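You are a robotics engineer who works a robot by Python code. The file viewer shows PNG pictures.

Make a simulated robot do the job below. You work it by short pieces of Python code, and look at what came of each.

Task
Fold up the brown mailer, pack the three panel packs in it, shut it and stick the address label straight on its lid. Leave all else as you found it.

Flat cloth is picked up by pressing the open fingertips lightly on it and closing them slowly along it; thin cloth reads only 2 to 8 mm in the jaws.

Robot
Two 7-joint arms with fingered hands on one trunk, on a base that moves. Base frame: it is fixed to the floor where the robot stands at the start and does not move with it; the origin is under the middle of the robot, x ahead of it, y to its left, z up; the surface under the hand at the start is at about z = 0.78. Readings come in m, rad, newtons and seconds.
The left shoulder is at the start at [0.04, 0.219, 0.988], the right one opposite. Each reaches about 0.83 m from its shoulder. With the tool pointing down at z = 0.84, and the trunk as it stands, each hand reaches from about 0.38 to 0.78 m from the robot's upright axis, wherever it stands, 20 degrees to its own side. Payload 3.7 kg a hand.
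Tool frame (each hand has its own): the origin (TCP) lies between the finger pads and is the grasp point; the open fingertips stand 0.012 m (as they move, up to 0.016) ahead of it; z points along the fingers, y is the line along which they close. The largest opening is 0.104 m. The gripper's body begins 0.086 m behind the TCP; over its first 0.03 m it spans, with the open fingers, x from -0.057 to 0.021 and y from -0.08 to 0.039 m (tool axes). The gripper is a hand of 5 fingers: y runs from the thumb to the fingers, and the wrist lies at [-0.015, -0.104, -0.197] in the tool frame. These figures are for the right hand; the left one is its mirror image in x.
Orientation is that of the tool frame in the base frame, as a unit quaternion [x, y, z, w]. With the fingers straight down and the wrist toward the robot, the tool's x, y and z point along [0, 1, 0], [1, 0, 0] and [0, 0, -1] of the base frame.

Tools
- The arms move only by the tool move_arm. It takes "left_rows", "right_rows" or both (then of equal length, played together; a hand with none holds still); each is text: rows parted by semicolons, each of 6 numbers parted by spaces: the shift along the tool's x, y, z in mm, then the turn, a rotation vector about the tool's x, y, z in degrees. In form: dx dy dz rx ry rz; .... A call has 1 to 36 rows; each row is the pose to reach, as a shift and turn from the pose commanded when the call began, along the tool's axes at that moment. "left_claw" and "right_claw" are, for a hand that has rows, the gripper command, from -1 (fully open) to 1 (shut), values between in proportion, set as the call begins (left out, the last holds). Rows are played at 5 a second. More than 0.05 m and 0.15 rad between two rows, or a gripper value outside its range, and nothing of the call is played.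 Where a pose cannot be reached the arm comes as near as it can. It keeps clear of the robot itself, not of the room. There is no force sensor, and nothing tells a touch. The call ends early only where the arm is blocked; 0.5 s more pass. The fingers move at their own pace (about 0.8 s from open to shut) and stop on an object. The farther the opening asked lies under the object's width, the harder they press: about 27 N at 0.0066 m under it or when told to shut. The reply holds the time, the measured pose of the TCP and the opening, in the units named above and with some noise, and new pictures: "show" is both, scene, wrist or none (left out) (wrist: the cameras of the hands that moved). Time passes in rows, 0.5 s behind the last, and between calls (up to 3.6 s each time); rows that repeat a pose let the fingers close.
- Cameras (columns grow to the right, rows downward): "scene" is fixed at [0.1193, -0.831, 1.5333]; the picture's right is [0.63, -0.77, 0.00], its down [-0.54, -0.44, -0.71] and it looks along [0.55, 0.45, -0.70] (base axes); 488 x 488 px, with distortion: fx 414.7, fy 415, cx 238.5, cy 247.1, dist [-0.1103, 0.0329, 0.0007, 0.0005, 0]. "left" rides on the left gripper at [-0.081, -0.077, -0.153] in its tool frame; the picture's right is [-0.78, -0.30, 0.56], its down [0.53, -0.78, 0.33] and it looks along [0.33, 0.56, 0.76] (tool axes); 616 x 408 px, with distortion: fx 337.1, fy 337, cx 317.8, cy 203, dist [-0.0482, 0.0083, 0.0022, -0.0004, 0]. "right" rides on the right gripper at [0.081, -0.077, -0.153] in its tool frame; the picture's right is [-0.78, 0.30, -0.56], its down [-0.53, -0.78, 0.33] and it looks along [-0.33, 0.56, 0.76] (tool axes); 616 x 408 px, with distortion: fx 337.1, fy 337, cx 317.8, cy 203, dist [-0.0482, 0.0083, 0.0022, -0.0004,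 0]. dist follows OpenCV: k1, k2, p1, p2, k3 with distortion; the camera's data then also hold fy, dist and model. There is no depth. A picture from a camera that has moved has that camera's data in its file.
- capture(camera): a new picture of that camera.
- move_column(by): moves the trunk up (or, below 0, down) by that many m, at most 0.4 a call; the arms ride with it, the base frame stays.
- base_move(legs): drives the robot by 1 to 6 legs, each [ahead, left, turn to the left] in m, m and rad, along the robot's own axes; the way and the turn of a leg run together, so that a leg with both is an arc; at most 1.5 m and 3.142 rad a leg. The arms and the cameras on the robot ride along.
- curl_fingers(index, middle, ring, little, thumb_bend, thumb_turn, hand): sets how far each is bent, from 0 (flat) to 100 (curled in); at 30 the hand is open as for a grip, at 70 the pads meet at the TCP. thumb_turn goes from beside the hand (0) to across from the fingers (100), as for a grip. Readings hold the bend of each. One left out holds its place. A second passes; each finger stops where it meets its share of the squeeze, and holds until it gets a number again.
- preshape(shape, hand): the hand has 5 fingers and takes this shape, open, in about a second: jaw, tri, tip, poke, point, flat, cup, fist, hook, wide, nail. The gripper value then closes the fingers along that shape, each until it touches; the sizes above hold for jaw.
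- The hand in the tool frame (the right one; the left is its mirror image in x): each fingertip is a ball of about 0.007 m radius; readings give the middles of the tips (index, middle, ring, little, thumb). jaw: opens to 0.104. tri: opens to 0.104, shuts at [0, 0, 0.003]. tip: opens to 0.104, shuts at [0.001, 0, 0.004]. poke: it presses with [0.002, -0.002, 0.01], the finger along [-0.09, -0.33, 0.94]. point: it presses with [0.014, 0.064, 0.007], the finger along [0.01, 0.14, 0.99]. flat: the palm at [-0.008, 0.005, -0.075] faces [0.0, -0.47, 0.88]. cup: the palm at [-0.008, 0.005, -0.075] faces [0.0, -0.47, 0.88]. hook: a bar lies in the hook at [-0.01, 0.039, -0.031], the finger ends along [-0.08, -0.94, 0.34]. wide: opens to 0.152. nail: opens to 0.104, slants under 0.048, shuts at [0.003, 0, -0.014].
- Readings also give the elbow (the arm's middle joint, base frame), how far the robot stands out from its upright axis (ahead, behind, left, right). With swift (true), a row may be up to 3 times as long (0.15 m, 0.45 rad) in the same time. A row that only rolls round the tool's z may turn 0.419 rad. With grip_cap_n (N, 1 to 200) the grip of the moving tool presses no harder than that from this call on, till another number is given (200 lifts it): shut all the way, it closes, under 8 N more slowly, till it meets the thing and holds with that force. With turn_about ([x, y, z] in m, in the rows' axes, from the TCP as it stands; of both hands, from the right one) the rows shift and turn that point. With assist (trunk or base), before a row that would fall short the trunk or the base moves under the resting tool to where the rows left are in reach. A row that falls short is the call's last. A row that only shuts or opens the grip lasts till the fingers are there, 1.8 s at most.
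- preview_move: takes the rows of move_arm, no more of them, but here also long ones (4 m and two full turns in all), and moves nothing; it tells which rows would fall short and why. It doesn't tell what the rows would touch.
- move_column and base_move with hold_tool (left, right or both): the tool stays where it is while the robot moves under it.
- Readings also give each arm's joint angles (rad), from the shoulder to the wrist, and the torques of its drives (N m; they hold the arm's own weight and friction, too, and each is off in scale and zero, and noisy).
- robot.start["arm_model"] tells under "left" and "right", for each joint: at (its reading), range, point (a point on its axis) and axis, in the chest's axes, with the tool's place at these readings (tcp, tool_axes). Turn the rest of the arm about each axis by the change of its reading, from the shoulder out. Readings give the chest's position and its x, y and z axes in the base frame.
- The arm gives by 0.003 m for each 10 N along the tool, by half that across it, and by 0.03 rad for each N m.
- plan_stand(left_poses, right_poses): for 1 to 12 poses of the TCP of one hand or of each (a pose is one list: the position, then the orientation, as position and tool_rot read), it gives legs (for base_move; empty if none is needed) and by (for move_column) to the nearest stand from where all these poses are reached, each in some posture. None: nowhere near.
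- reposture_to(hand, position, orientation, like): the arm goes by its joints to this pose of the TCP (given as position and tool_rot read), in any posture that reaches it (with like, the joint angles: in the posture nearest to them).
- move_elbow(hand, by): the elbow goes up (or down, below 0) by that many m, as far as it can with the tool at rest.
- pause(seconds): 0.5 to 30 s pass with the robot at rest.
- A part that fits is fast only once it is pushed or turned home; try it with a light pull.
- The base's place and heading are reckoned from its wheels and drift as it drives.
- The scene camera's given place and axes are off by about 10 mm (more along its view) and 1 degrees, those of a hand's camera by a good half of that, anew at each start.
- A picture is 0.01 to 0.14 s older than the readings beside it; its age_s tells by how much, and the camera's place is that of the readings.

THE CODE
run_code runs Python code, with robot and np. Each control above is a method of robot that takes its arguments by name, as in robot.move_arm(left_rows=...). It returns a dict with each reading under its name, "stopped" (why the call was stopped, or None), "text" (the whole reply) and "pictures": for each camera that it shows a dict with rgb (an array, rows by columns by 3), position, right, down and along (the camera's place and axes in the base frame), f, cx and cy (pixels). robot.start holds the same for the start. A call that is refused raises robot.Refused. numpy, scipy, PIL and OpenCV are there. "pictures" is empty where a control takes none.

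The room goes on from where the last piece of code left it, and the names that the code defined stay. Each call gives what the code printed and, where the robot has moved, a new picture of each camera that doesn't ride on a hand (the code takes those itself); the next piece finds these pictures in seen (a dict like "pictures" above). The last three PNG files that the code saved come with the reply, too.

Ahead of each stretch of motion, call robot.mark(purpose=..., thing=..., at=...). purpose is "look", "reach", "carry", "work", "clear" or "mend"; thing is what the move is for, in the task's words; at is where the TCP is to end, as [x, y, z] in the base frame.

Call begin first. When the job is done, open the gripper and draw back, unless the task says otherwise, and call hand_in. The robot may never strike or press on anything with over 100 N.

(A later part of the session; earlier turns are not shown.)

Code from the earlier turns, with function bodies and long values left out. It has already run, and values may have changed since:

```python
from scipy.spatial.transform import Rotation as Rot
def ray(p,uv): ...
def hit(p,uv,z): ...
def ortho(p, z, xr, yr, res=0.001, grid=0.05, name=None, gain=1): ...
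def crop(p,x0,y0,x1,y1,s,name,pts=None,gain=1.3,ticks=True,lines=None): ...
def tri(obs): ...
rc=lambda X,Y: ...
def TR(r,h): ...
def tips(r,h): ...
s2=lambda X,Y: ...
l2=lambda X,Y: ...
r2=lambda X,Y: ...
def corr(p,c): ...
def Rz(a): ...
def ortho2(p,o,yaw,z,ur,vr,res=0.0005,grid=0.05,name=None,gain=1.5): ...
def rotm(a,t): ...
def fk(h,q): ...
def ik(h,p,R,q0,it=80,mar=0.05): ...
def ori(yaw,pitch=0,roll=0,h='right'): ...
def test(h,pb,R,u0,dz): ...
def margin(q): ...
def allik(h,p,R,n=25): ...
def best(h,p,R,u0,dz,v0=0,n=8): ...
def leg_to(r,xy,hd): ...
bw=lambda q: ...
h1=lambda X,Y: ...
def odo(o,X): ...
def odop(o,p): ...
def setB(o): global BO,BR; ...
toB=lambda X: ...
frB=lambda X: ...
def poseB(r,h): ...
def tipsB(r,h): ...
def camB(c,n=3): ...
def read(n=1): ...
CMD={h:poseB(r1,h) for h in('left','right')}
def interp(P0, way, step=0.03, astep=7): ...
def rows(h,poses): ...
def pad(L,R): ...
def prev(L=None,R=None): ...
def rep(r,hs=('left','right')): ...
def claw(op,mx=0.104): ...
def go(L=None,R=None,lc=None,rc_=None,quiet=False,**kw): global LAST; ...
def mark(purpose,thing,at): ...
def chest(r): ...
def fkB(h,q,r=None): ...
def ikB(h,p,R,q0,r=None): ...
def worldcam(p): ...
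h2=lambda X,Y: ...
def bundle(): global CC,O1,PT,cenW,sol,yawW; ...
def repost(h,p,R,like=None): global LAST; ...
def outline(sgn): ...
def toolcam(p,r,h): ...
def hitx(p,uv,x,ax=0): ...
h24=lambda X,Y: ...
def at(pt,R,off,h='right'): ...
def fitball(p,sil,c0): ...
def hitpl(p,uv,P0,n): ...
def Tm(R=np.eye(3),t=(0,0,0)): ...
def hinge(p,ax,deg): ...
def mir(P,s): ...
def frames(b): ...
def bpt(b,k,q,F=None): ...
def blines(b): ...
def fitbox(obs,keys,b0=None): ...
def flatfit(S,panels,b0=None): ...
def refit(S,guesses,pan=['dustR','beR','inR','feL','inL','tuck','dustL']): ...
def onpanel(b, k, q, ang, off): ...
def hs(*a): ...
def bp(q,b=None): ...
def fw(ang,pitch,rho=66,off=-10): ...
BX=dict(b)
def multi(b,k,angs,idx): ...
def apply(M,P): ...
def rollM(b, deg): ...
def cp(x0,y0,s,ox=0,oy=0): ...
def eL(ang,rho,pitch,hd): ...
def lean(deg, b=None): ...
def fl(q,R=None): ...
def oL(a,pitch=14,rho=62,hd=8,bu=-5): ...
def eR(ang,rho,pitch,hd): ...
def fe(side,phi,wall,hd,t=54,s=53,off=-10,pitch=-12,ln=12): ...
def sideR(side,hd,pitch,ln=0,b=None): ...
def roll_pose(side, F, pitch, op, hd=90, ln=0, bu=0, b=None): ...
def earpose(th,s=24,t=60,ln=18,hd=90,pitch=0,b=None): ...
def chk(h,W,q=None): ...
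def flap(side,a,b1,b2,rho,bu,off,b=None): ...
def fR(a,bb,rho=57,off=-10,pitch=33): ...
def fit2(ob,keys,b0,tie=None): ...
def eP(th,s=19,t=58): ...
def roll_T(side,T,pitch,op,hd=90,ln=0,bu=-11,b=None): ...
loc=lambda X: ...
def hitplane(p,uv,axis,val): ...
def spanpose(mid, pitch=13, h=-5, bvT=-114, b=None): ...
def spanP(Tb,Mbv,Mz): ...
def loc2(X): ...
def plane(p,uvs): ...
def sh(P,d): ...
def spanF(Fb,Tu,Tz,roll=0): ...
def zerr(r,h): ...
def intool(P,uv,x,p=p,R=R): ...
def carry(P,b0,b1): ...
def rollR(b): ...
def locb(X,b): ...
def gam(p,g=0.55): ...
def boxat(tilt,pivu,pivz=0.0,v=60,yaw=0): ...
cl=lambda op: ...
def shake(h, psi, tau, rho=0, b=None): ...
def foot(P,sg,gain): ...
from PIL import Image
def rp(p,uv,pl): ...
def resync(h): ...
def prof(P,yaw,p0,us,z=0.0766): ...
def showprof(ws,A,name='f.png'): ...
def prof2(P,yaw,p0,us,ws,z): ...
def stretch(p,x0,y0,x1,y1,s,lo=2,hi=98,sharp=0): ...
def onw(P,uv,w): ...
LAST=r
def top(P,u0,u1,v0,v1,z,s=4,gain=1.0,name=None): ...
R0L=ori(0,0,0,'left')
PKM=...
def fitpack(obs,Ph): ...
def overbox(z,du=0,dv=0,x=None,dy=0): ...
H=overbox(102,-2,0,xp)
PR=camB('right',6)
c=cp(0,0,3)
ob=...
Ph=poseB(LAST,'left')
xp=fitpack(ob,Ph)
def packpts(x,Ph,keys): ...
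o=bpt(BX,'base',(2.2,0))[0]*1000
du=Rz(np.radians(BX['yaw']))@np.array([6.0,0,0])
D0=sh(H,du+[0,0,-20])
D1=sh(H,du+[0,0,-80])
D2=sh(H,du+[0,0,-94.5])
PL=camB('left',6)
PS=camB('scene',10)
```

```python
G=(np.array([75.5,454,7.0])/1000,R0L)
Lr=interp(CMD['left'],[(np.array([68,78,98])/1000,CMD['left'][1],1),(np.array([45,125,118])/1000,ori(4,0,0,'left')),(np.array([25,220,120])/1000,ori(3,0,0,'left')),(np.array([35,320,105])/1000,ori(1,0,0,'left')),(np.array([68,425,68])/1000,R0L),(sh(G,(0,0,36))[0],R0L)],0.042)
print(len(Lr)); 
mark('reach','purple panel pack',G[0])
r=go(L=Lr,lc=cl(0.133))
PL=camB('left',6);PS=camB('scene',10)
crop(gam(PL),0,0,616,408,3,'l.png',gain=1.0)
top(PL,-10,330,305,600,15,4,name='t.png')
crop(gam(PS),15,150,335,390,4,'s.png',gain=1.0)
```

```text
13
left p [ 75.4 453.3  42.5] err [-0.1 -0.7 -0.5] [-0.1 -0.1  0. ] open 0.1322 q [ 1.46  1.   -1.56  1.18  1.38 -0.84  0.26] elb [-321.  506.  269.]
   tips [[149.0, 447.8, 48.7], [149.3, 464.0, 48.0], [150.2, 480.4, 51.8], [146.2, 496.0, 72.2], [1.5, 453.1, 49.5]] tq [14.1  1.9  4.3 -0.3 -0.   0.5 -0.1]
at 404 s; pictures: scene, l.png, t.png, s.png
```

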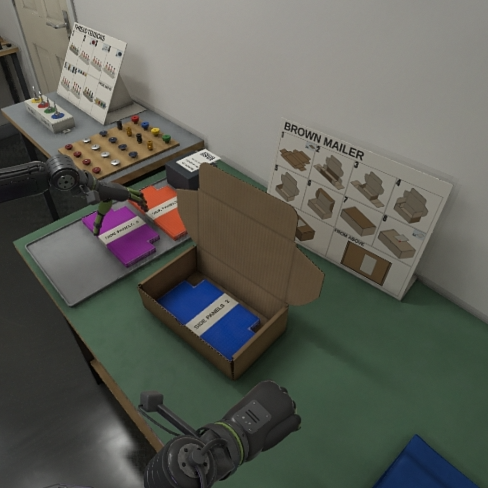

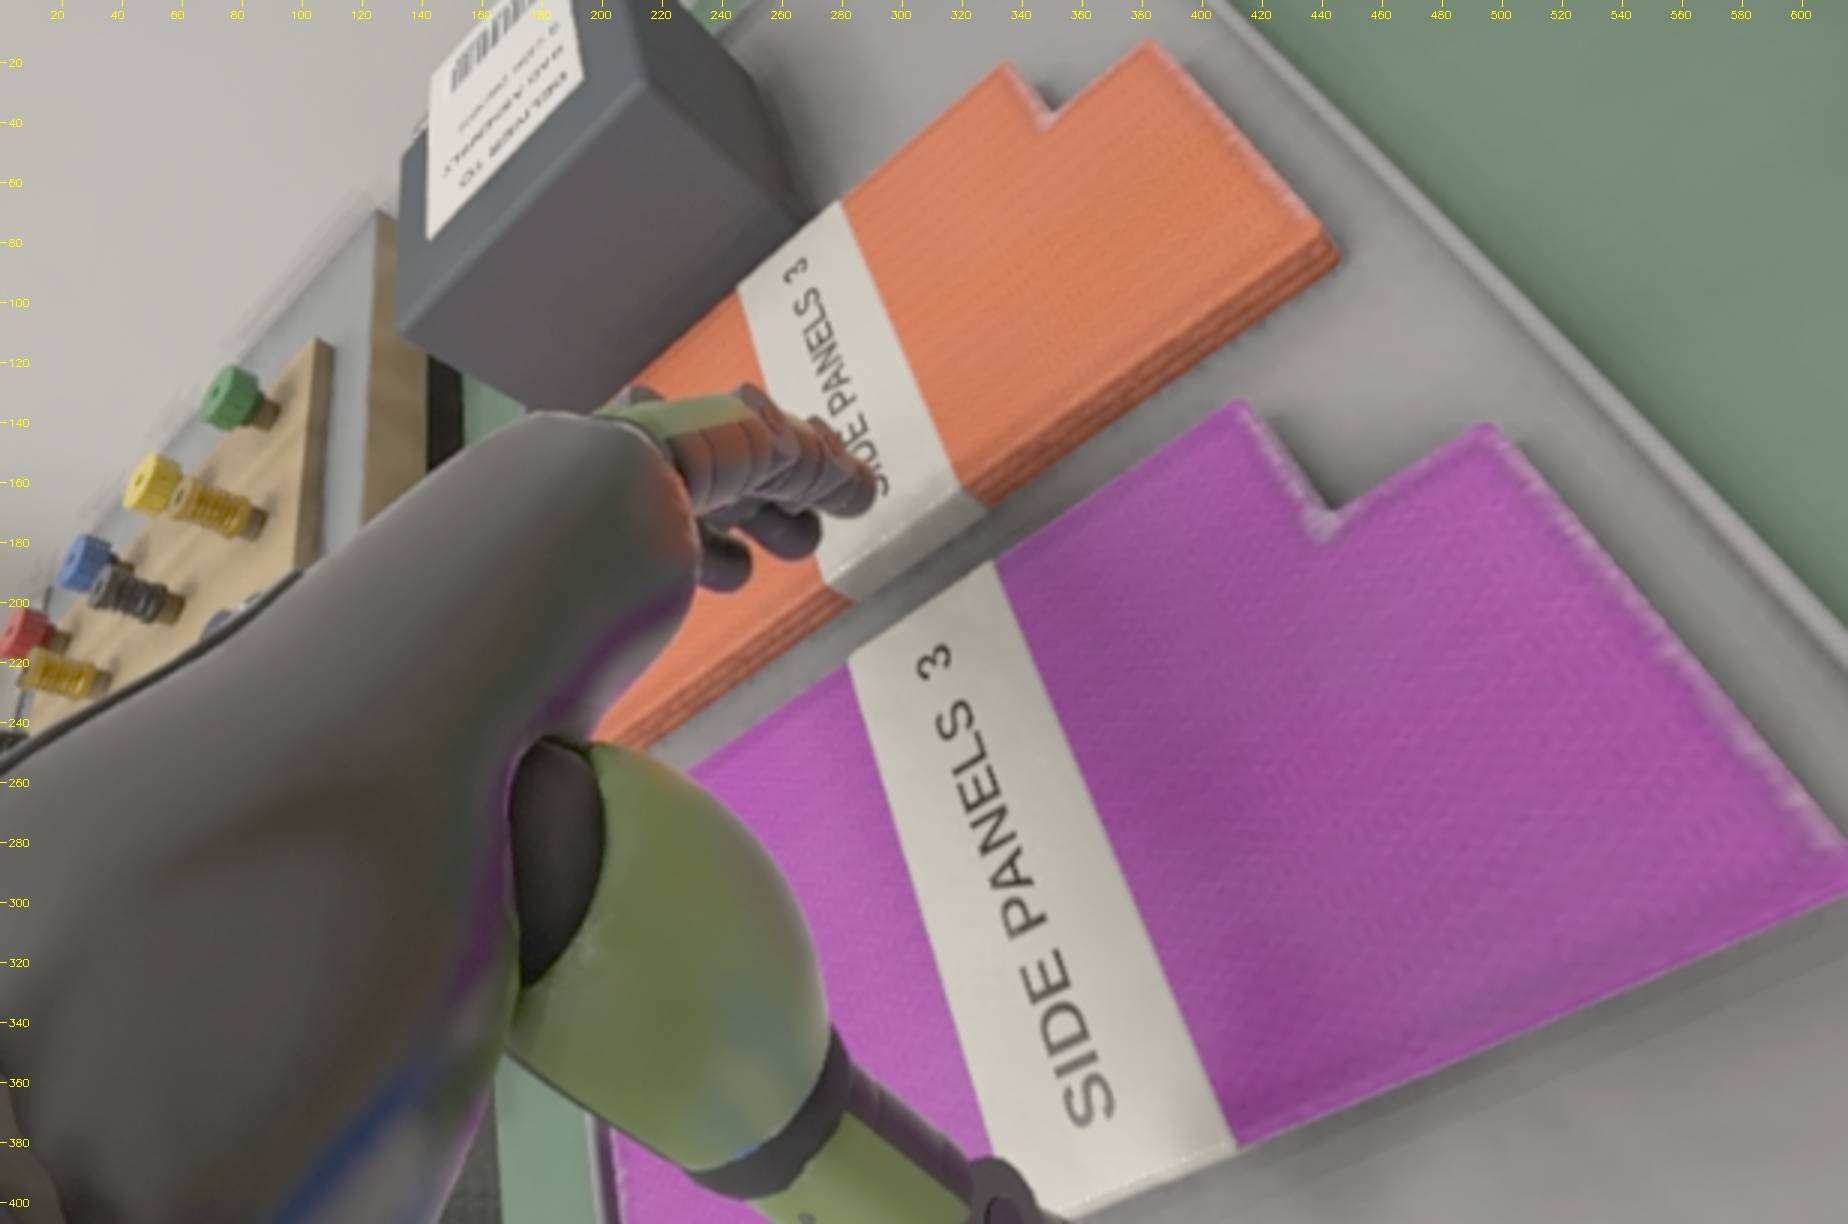

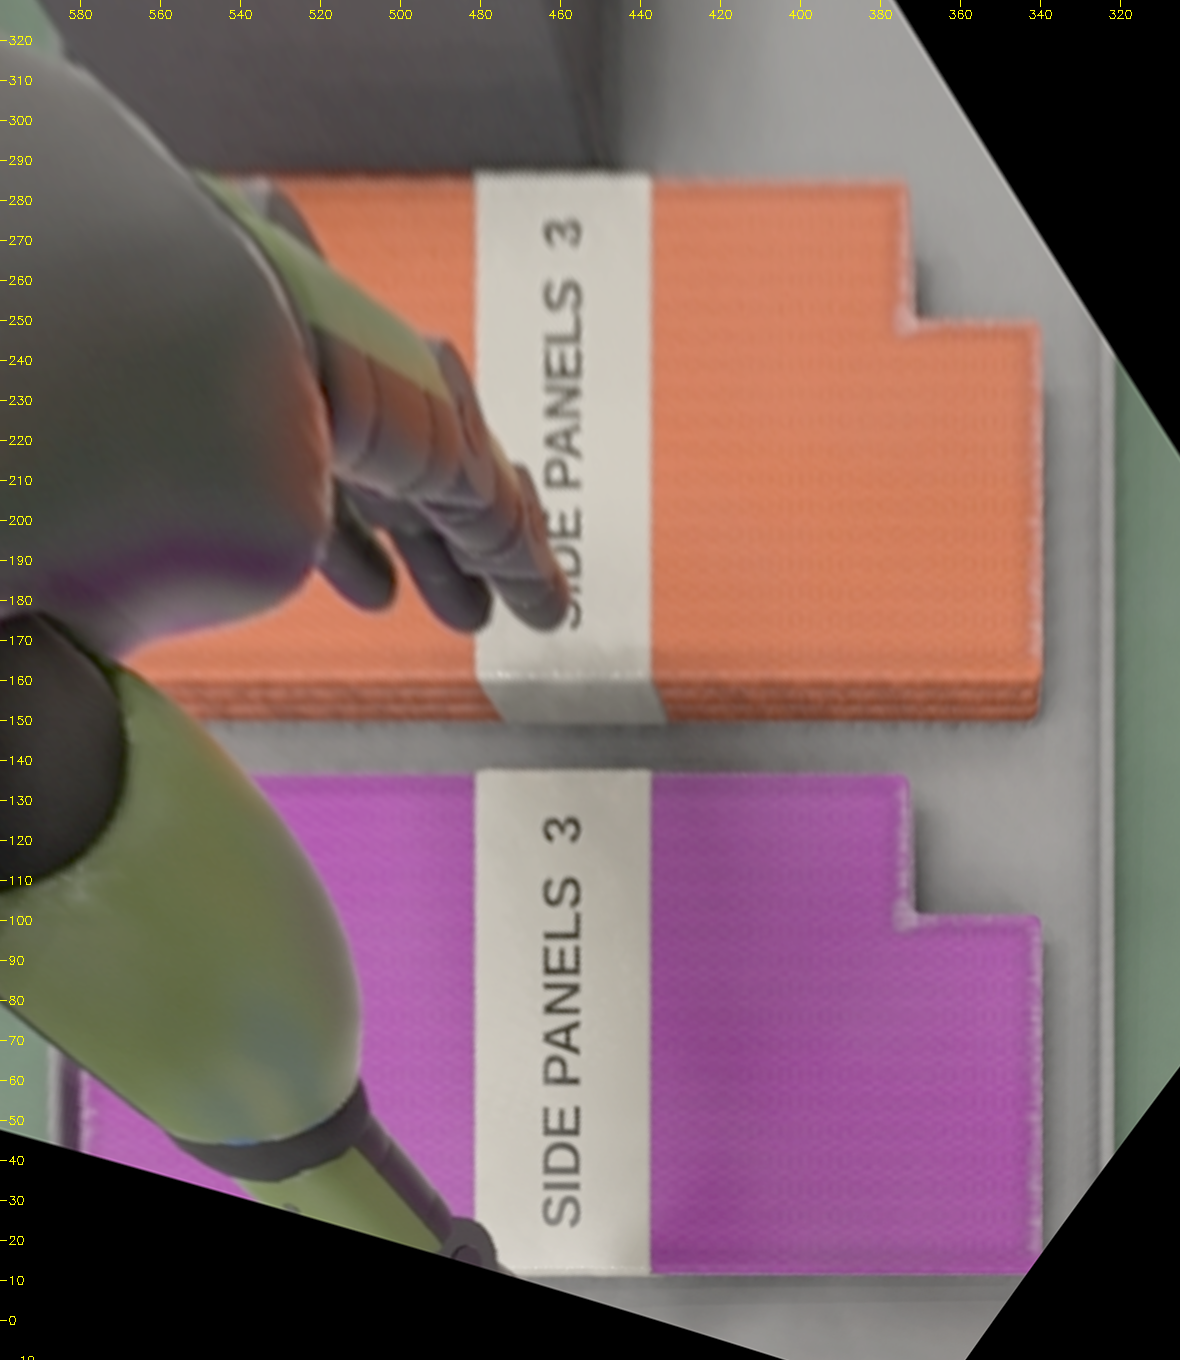

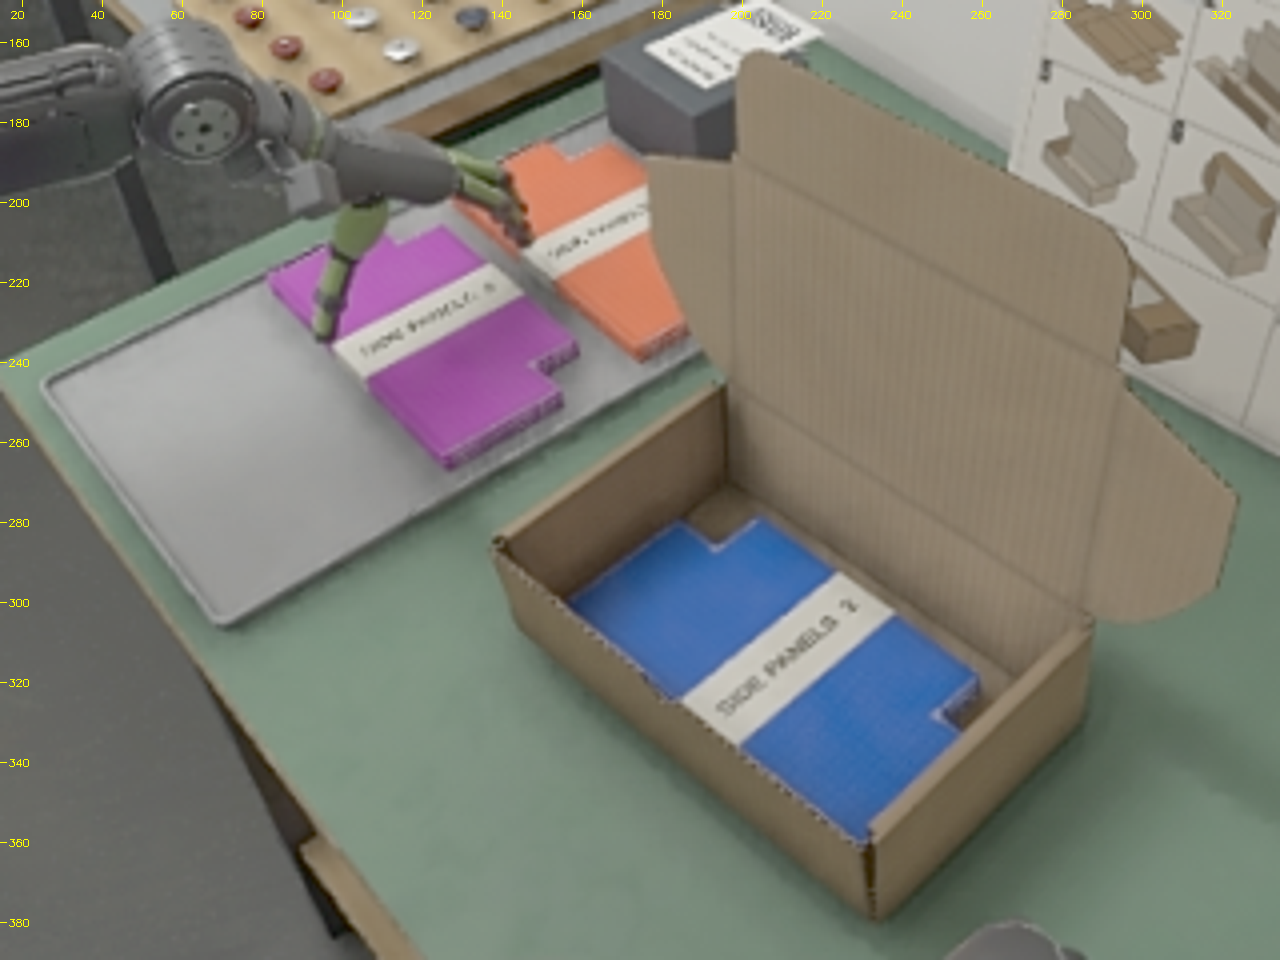

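```python
PL_pur=PL; PS_pur=PS
G=(np.array([74.8,455,6.5])/1000,R0L)
r=go(L=interp(CMD['left'],[(G[0],R0L,3)]))
r=go(L=[G]*4,lc=1,grip_cap_n=15)
mark('carry','purple panel pack',bpt(BX,'base',(0,0,22))[0])
r=go(L=interp(G,[(sh(G,(0,0,12))[0],R0L,1),(sh(G,(-12,-8,52))[0],R0L,1)]))
print(r['left_bend'],r['left_fingertips'])
PL=camB('left',6);PS=camB('scene',10)
crop(gam(PL),200,60,616,408,3.5,'l.png',gain=1.0)
crop(gam(PS),60,160,195,290,8,'s.png',gain=1.0)
```

```text
left p [ 74.8 453.7   5. ] err [-0.  -1.3 -1.5] [-0.2 -0.   0. ] open 0.1322 q [ 1.38  0.98 -1.56  1.16  1.37 -0.77  0.27] elb [-316.  502.  252.]
   tips [[148.4, 448.3, 11.1], [148.7, 464.5, 10.4], [149.5, 480.9, 14.2], [145.6, 496.4, 34.5], [0.9, 453.6, 12.1]] tq [14.6  3.4  4.1  0.1 -0.1  0.6 -0.1]
left p [ 75.7 454.8   8.5] err [ 0.9 -0.2  2. ] [-0.  -0.6 -0.1] open 0.1207 q [ 1.39  0.98 -1.56  1.16  1.36 -0.76  0.27] elb [-318.  501.  258.]
   tips [[143.0, 448.9, 12.5], [142.4, 464.8, 8.4], [143.0, 482.0, 12.5], [135.1, 498.3, 29.1], [6.5, 454.4, 10.9]] tq [12.3  3.6  3.3 -0.5  0.2  0.2 -0.2]
left p [ 65.1 445.6  58.4] err [ 1.3 -0.1 -0.1] [ 0.1 -0.1  0. ] open 0.1182 q [ 1.47  1.04 -1.52  1.28  1.34 -0.89  0.33] elb [-331.  515.  273.]
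   tips [[132.7, 440.5, 61.7], [130.7, 456.3, 56.4], [132.0, 473.3, 62.6], [121.7, 488.6, 78.4], [-4.1, 444.9, 61.4]] tq [14.6  1.8  4.7 -0.2  0.   0.5 -0.2]
[26.0, 26.0, 26.0, 31.0, 3.0, 97.0] [[-0.0051, 0.0676, -0.0032], [0.0107, 0.0656, 0.0021], [0.0277, 0.0669, -0.004], [0.043, 0.0567, -0.0198], [-0.0006, -0.0692, -0.003]]
at 407 s; pictures: scene, l.png, s.png
```

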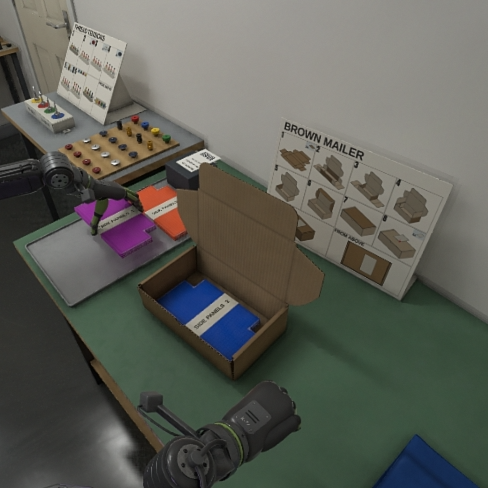

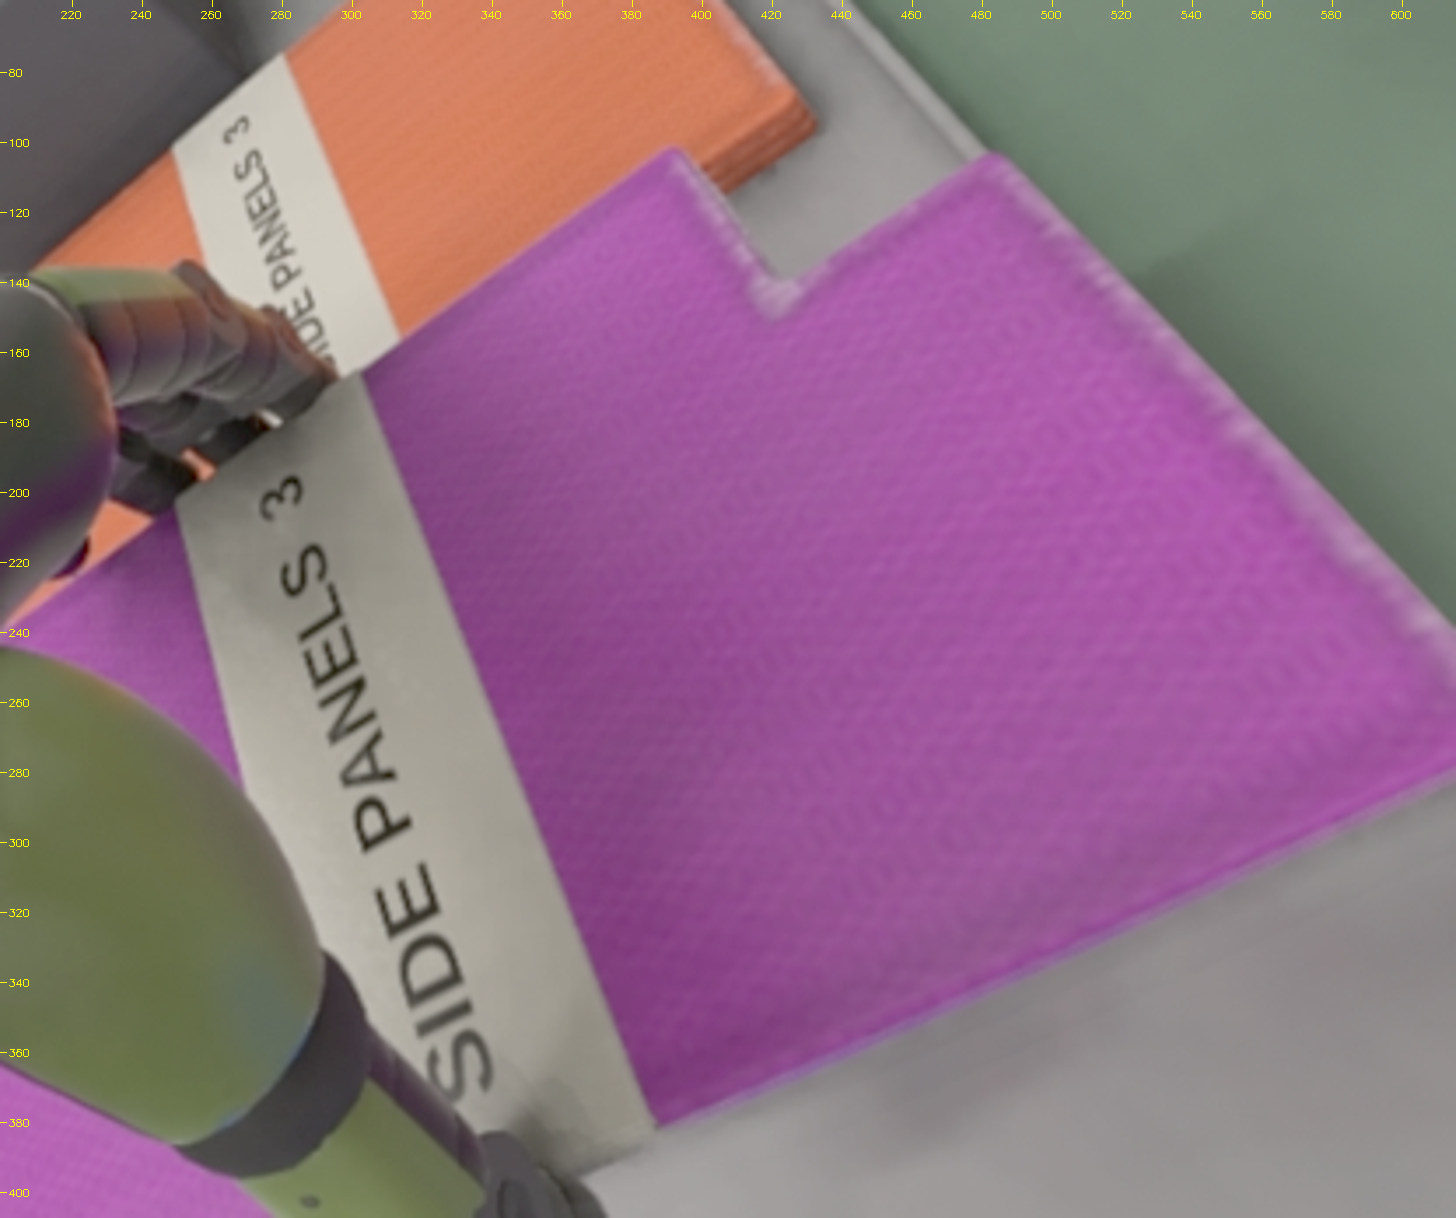

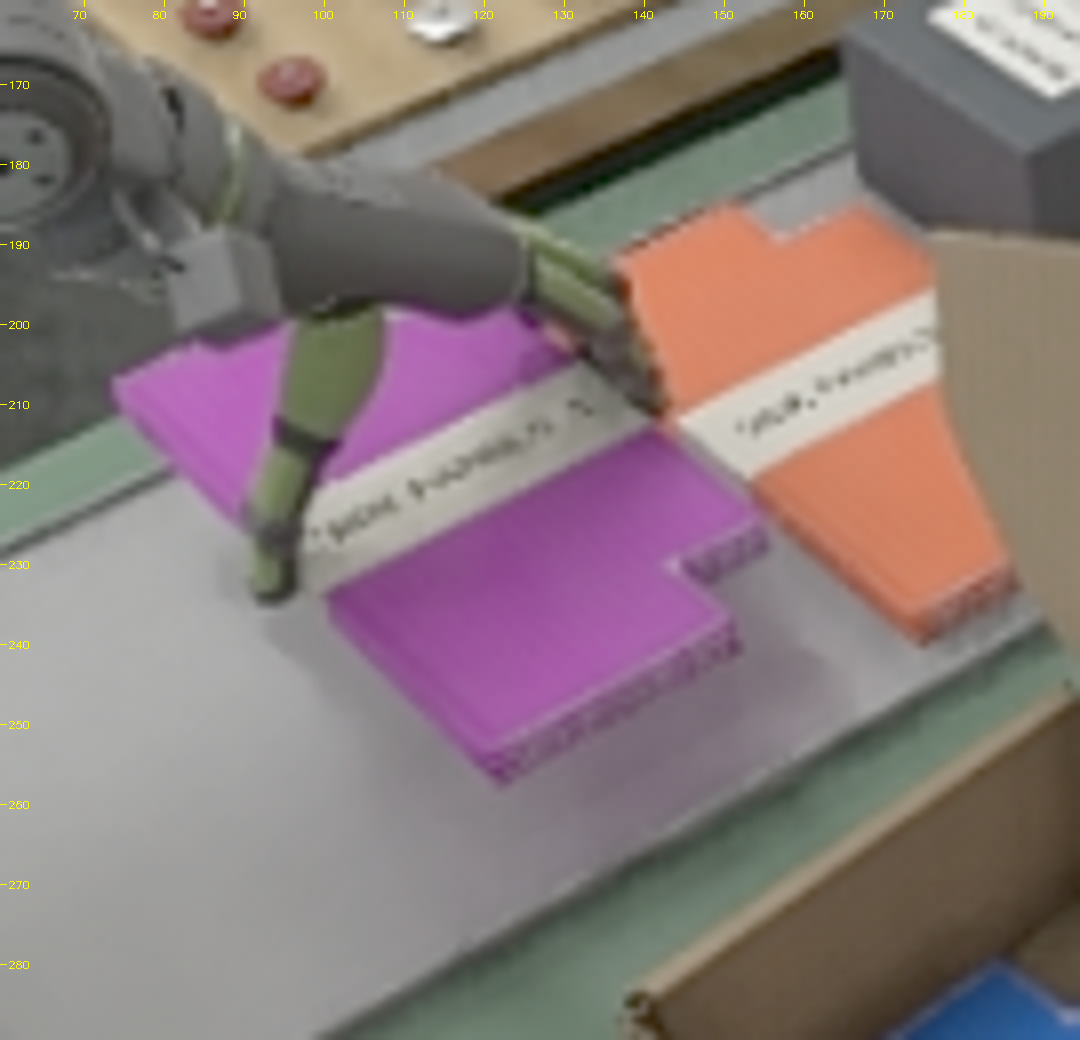

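```python
c=cp(15,150,4)
PR=camB('right',6)
for n,a,z in [('FL top',(494,545),75),('FR bottom',(877,922),-2.5),('FR top',(877,845),76.6),('BR top',(1094,627),76.6),('BL inner top',(722,385),78),('FL bottom',(519,625),-2.5)]:
    print(n,locb(hit(PS_pur,[c(*a)],z/1000)[0],BX).round(1))
c0=cp(15,150,5)
for n,a,z in [('FL top',(602,705),75),('FR bottom',(1097,1165),-2.5),('FR top',(1098,1066),76.6),('BR top',(1359,793),76.6),('BL inner top',(887,490),78),('FL bottom',(632,795),-2.5)]:
    print(' before',n,locb(hit(PS_pur,[c0(*a)],z/1000)[0],BX).round(1))
```

```text
FL top [-78.3 138.   75. ]
FR bottom [ -79.  -134.8   -2.5]
FR top [ -81.8 -138.6   76.6]
BR top [  84.9 -139.3   76.6]
BL inner top [ 88.4 131.1  78. ]
FL bottom [-73.  143.1  -2.5]
 before FL top [-91.4 132.5  75. ]
 before FR bottom [ -82.8 -138.6   -2.5]
 before FR top [ -84.4 -141.7   76.6]
 before BR top [  78.8 -139.5   76.6]
 before BL inner top [ 79.5 132.4  78. ]
 before FL bottom [-83.3 142.7  -2.5]
at 407 s; pictures: none, as the robot has not moved
```

```python
o=bpt(BX,'base',(6.5,0.5))[0]*1000; BX.update(u=o[0],v=o[1],yaw=5.5); print(BX['u'],BX['v'])
H=overbox(100,0,0,xp); print(H[0]*1000)
Lr=interp(CMD['left'],[(np.array([35,385,105])/1000,ori(1,0,0,'left')),(np.array([25,300,116])/1000,ori(2,0,0,'left')),(np.array([35,210,117])/1000,ori(3,0,0,'left')),(sh(H,(-14,40,11))[0],H[1]),(H[0],H[1],2)],0.042)
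print(len(Lr))
mark('carry','purple panel pack',overbox(22,0,0,xp)[0])
r=go(L=Lr)
PL=camB('left',6);PS=camB('scene',10);PR=camB('right',6)
crop(gam(PL),0,0,616,408,3,'l.png',gain=1.0,lines=blines(BX))
crop(gam(PS),110,200,310,390,5,'s.png',gain=1.0)
```

```text
78.38224928243515 79.11162073753343
[ 78.646  76.074 100.   ]
13
left p [ 78.8  76.7 101. ] err [0.1 0.6 1. ] [-0.2 -0.  -0.1] open 0.1169 q [ 1.6   0.3  -1.58  1.3   1.01 -1.28  1.16] elb [-202.  324.  295.]
   tips [[146.4, 74.7, 103.5], [143.6, 91.2, 99.2], [143.3, 107.5, 104.1], [132.7, 123.1, 120.7], [8.7, 72.4, 103.4]] tq [17.2  1.5  4.2 -0.1 -0.7  0.3 -0.2]
at 411 s; pictures: scene, l.png, s.png
```

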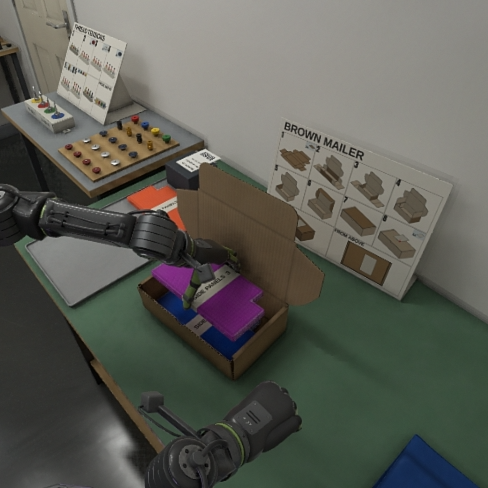

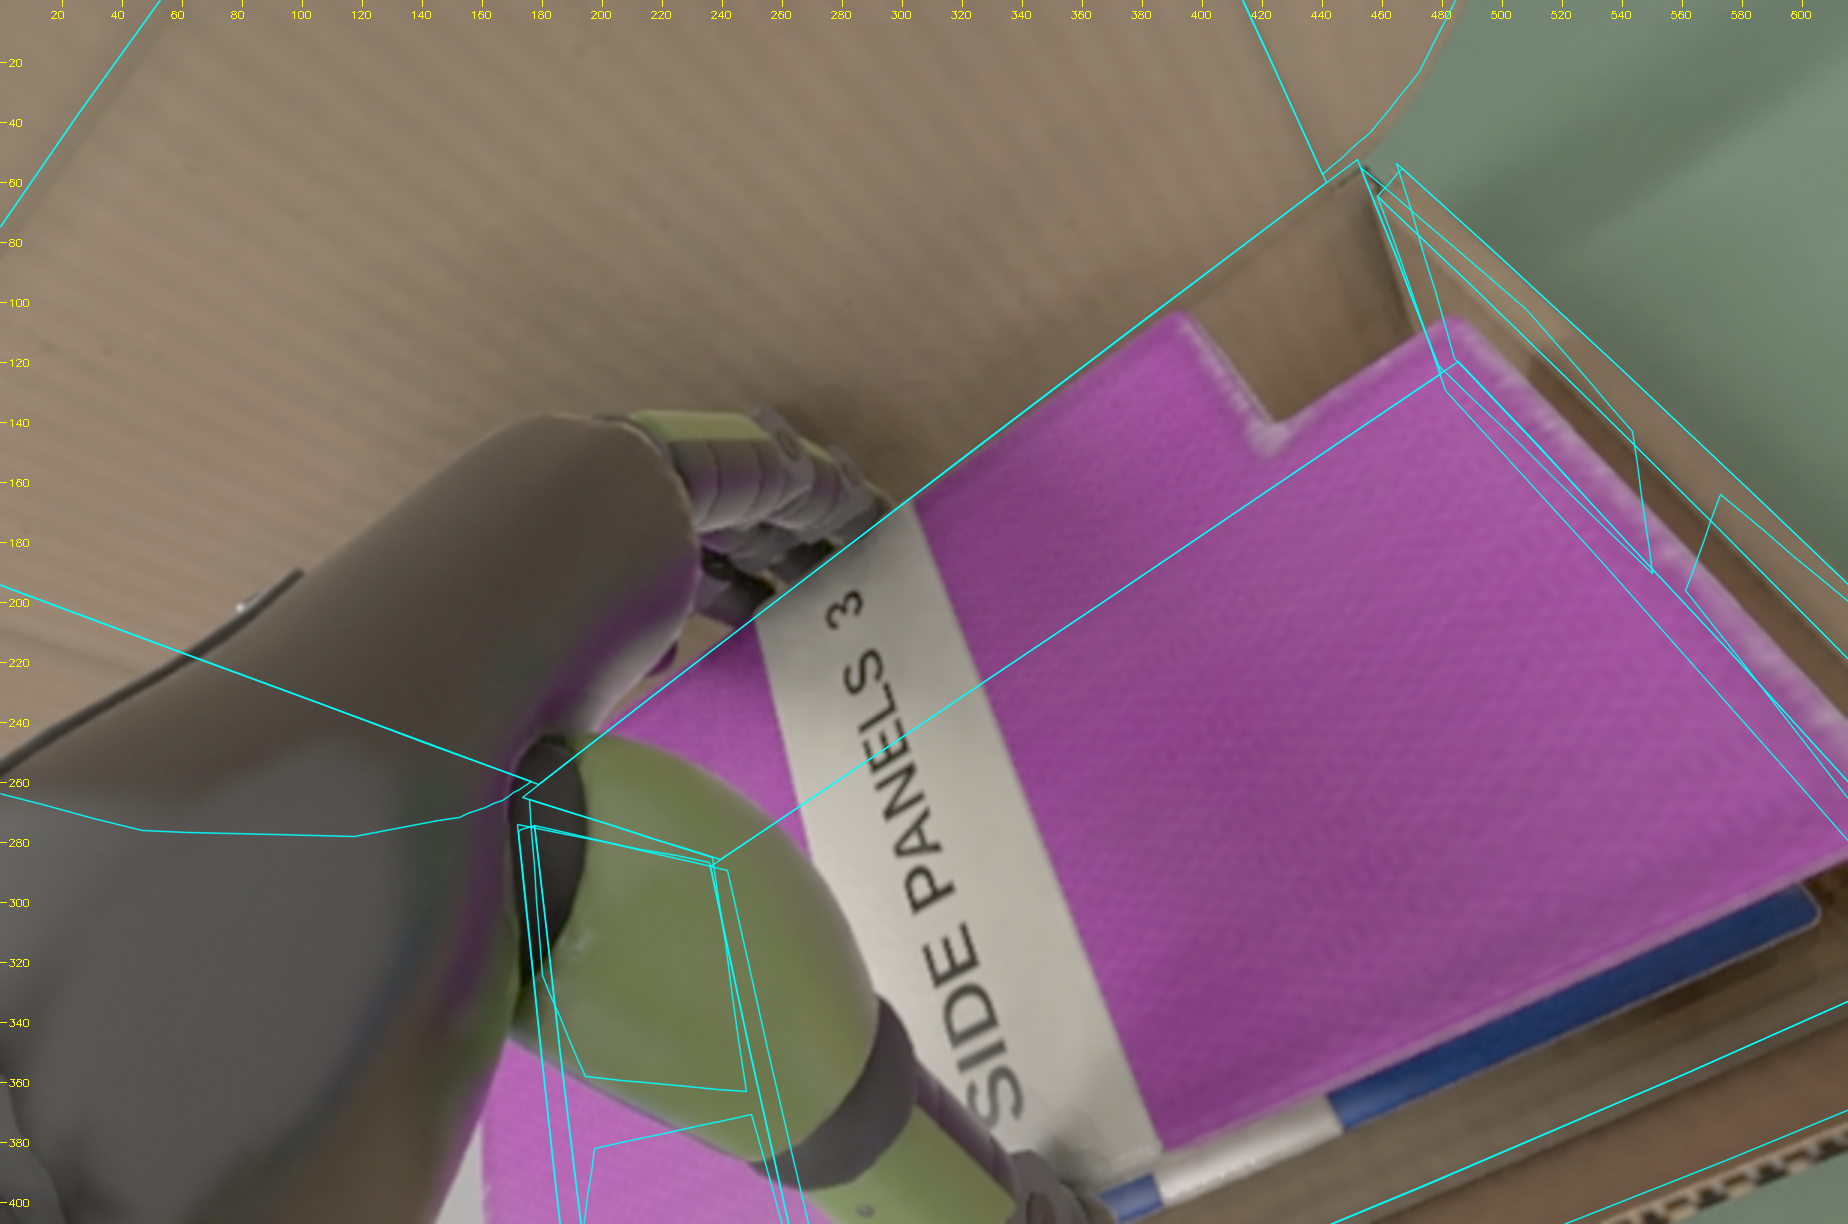

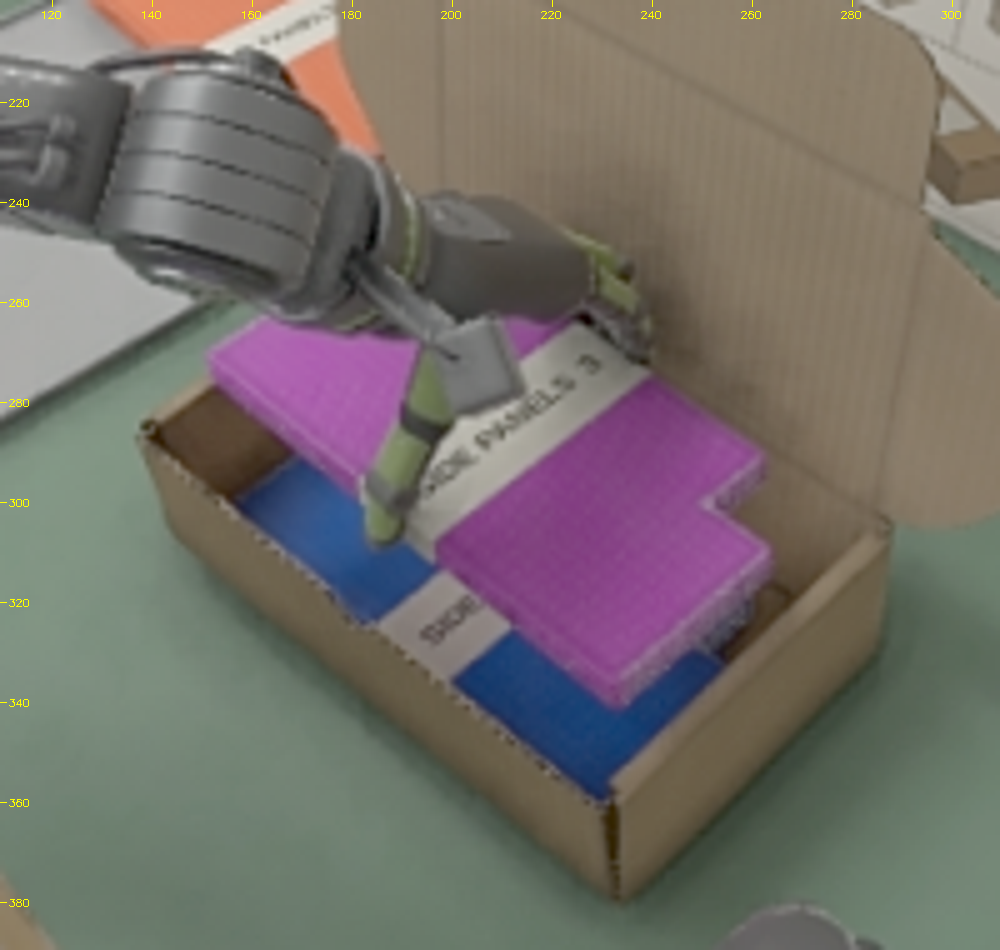

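```python
c=cp(0,0,3)
o=bpt(BX,'base',(-1.7,0))[0]*1000; BX.update(u=o[0],v=o[1])
for n,a,z in [('front top',(1848,1125),75),('front top',(1590,1220),75),('blue NR',(1822,915),14),('blue band',(1342,1130),14),('blue band',(1162,1203),14),('right inner top',(1375,200),77.5)]:
    print(n,locb(hit(PL,[c(*a)],z/1000)[0],BX).round(1))
ob=[(PL,'FR',c(1182,309),1),(PL,'NO',c(1455,315),1),(PL,'bFR',c(911,503),1),(PL,'bFL',c(752,615),1),(PL,'bNR',c(1163,1150),1)]
Ph=poseB(LAST,'left'); x2=fitpack(ob,Ph)
for k,X in zip(['NR','NO','FR','FL','NOL','NL'],packpts(x2,Ph,['NR','NO','FR','FL','NOL','NL'])): print(k,locb(X,BX).round(1))
print([locb(t,BX).round(1).tolist() for t in tipsB(LAST,'left')])
```

```text
front top [-88.  -94.8  75. ]
front top [-87.1 -61.1  75. ]
blue NR [ -64.9 -117.7   14. ]
blue band [-63.9 -20.6  14. ]
blue band [-62.8  23.   14. ]
right inner top [  77.8 -130.6   77.5]
offset [0.4 1.6 8. ] rot [2.2 4.2 1.8] res [-0.1  1.5 -0.9 -0.6  0.5 -1.6  0.3 -0.6  0.3  0.8]
NR [ -60.  -119.   109.2]
NO [  28.  -119.2  102.8]
FR [ 63.3 -86.4 101.5]
FL [ 64.   84.4 107.8]
NOL [ 29.  117.3 111.5]
NL [-59.  117.4 117.9]
[[69.0, -10.9, 103.5], [67.8, 5.8, 99.2], [69.0, 22.0, 104.1], [60.0, 38.6, 120.7], [-68.3, 0.0, 103.4]]
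at 411 s; pictures: none, as the robot has not moved
```

```python
du=np.array([-0.5,0.5,0])
D1=sh(H,du+[0,0,-62]); D2=sh(H,du+[0,0,-77])
mark('carry','purple panel pack',D2[0])
r=go(L=interp(CMD['left'],[(D1[0],D1[1],3),(D2[0],D2[1],2)]))
mark('clear','purple panel pack',sh(D2,(0,0,45))[0])
r=go(L=[D2,D2,sh(D2,(0,0,5)),sh(D2,(0,0,20)),sh(D2,(0,0,48))],lc=cl(0.128))
PL=camB('left',6);PS=camB('scene',10)
crop(gam(PL),150,0,616,408,2.5,'l.png',gain=1.2,lines=blines(BX))
crop(gam(PS),110,200,310,390,5,'s.png',gain=1.0)
```

```text
left p [78.1 75.4 24.5] err [ 0.  -1.2  1.5] [-0.1 -0.2 -0.1] open 0.1163 q [ 1.48  0.29 -1.65  1.28  0.9  -1.17  1.24] elb [-201.  322.  260.]
   tips [[145.8, 73.4, 27.2], [142.8, 90.7, 21.5], [141.1, 107.9, 27.7], [132.0, 121.8, 44.4], [8.7, 70.8, 27.0]] tq [16.1  0.8  3.5  0.5 -0.4  0.2 -0.1]
left p [78.  75.6 69.6] err [-0.1 -0.9 -1.4] [-0.2 -0.  -0.1] open 0.1293 q [ 1.54  0.3  -1.6   1.3   0.96 -1.24  1.19] elb [-201.  322.  281.]
   tips [[147.9, 73.0, 76.0], [148.4, 91.4, 72.9], [147.4, 107.8, 76.8], [142.4, 122.3, 96.0], [6.3, 70.8, 75.3]] tq [17.8 -0.   4.2 -0.4 -0.6  0.2 -0.2]
at 414 s; pictures: scene, l.png, s.png
```

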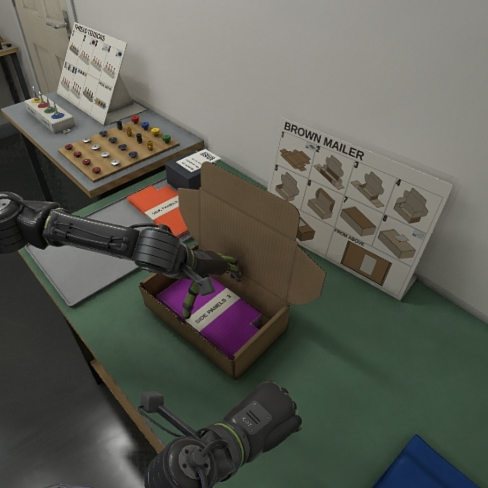

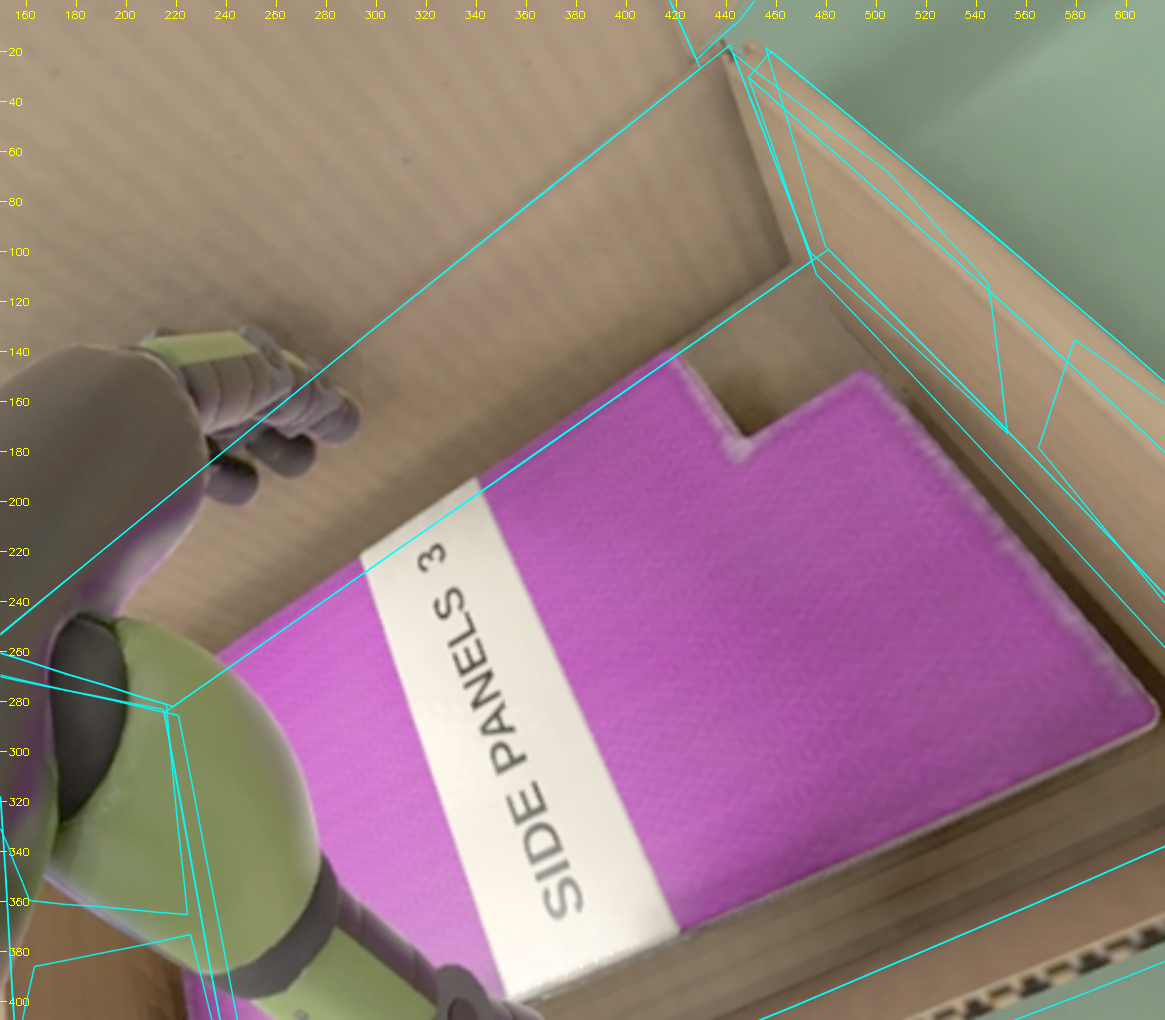

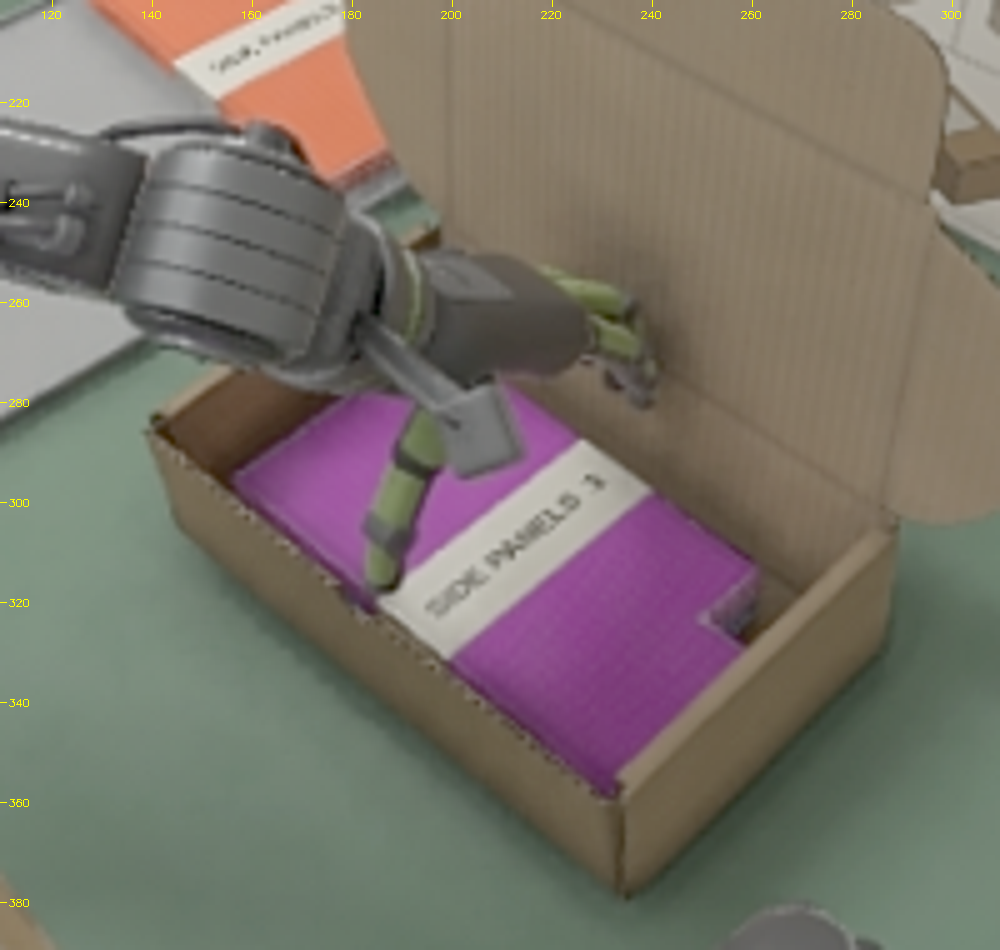

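```python
a=crop(gam(PL_pur),115,0,285,150,6,None,gain=1.2); b=crop(gam(PS),160,140,230,200,13,None,gain=1.0)
Image.fromarray(hs(a,b)).save('l.png')
crop(gam(PS),0,0,488,488,3,'s.png',gain=1.0)
print(LAST['stands out'],LAST['robot x, y, heading'],toB(np.r_[LAST['robot x, y, heading'][:2],0]))
```

```text
[0.715, 0.392, 0.358, 0.565] [-0.1049, -0.3768, -0.144] [-0.551  0.036 -0.784]
at 414 s; pictures: l.png, s.png
```

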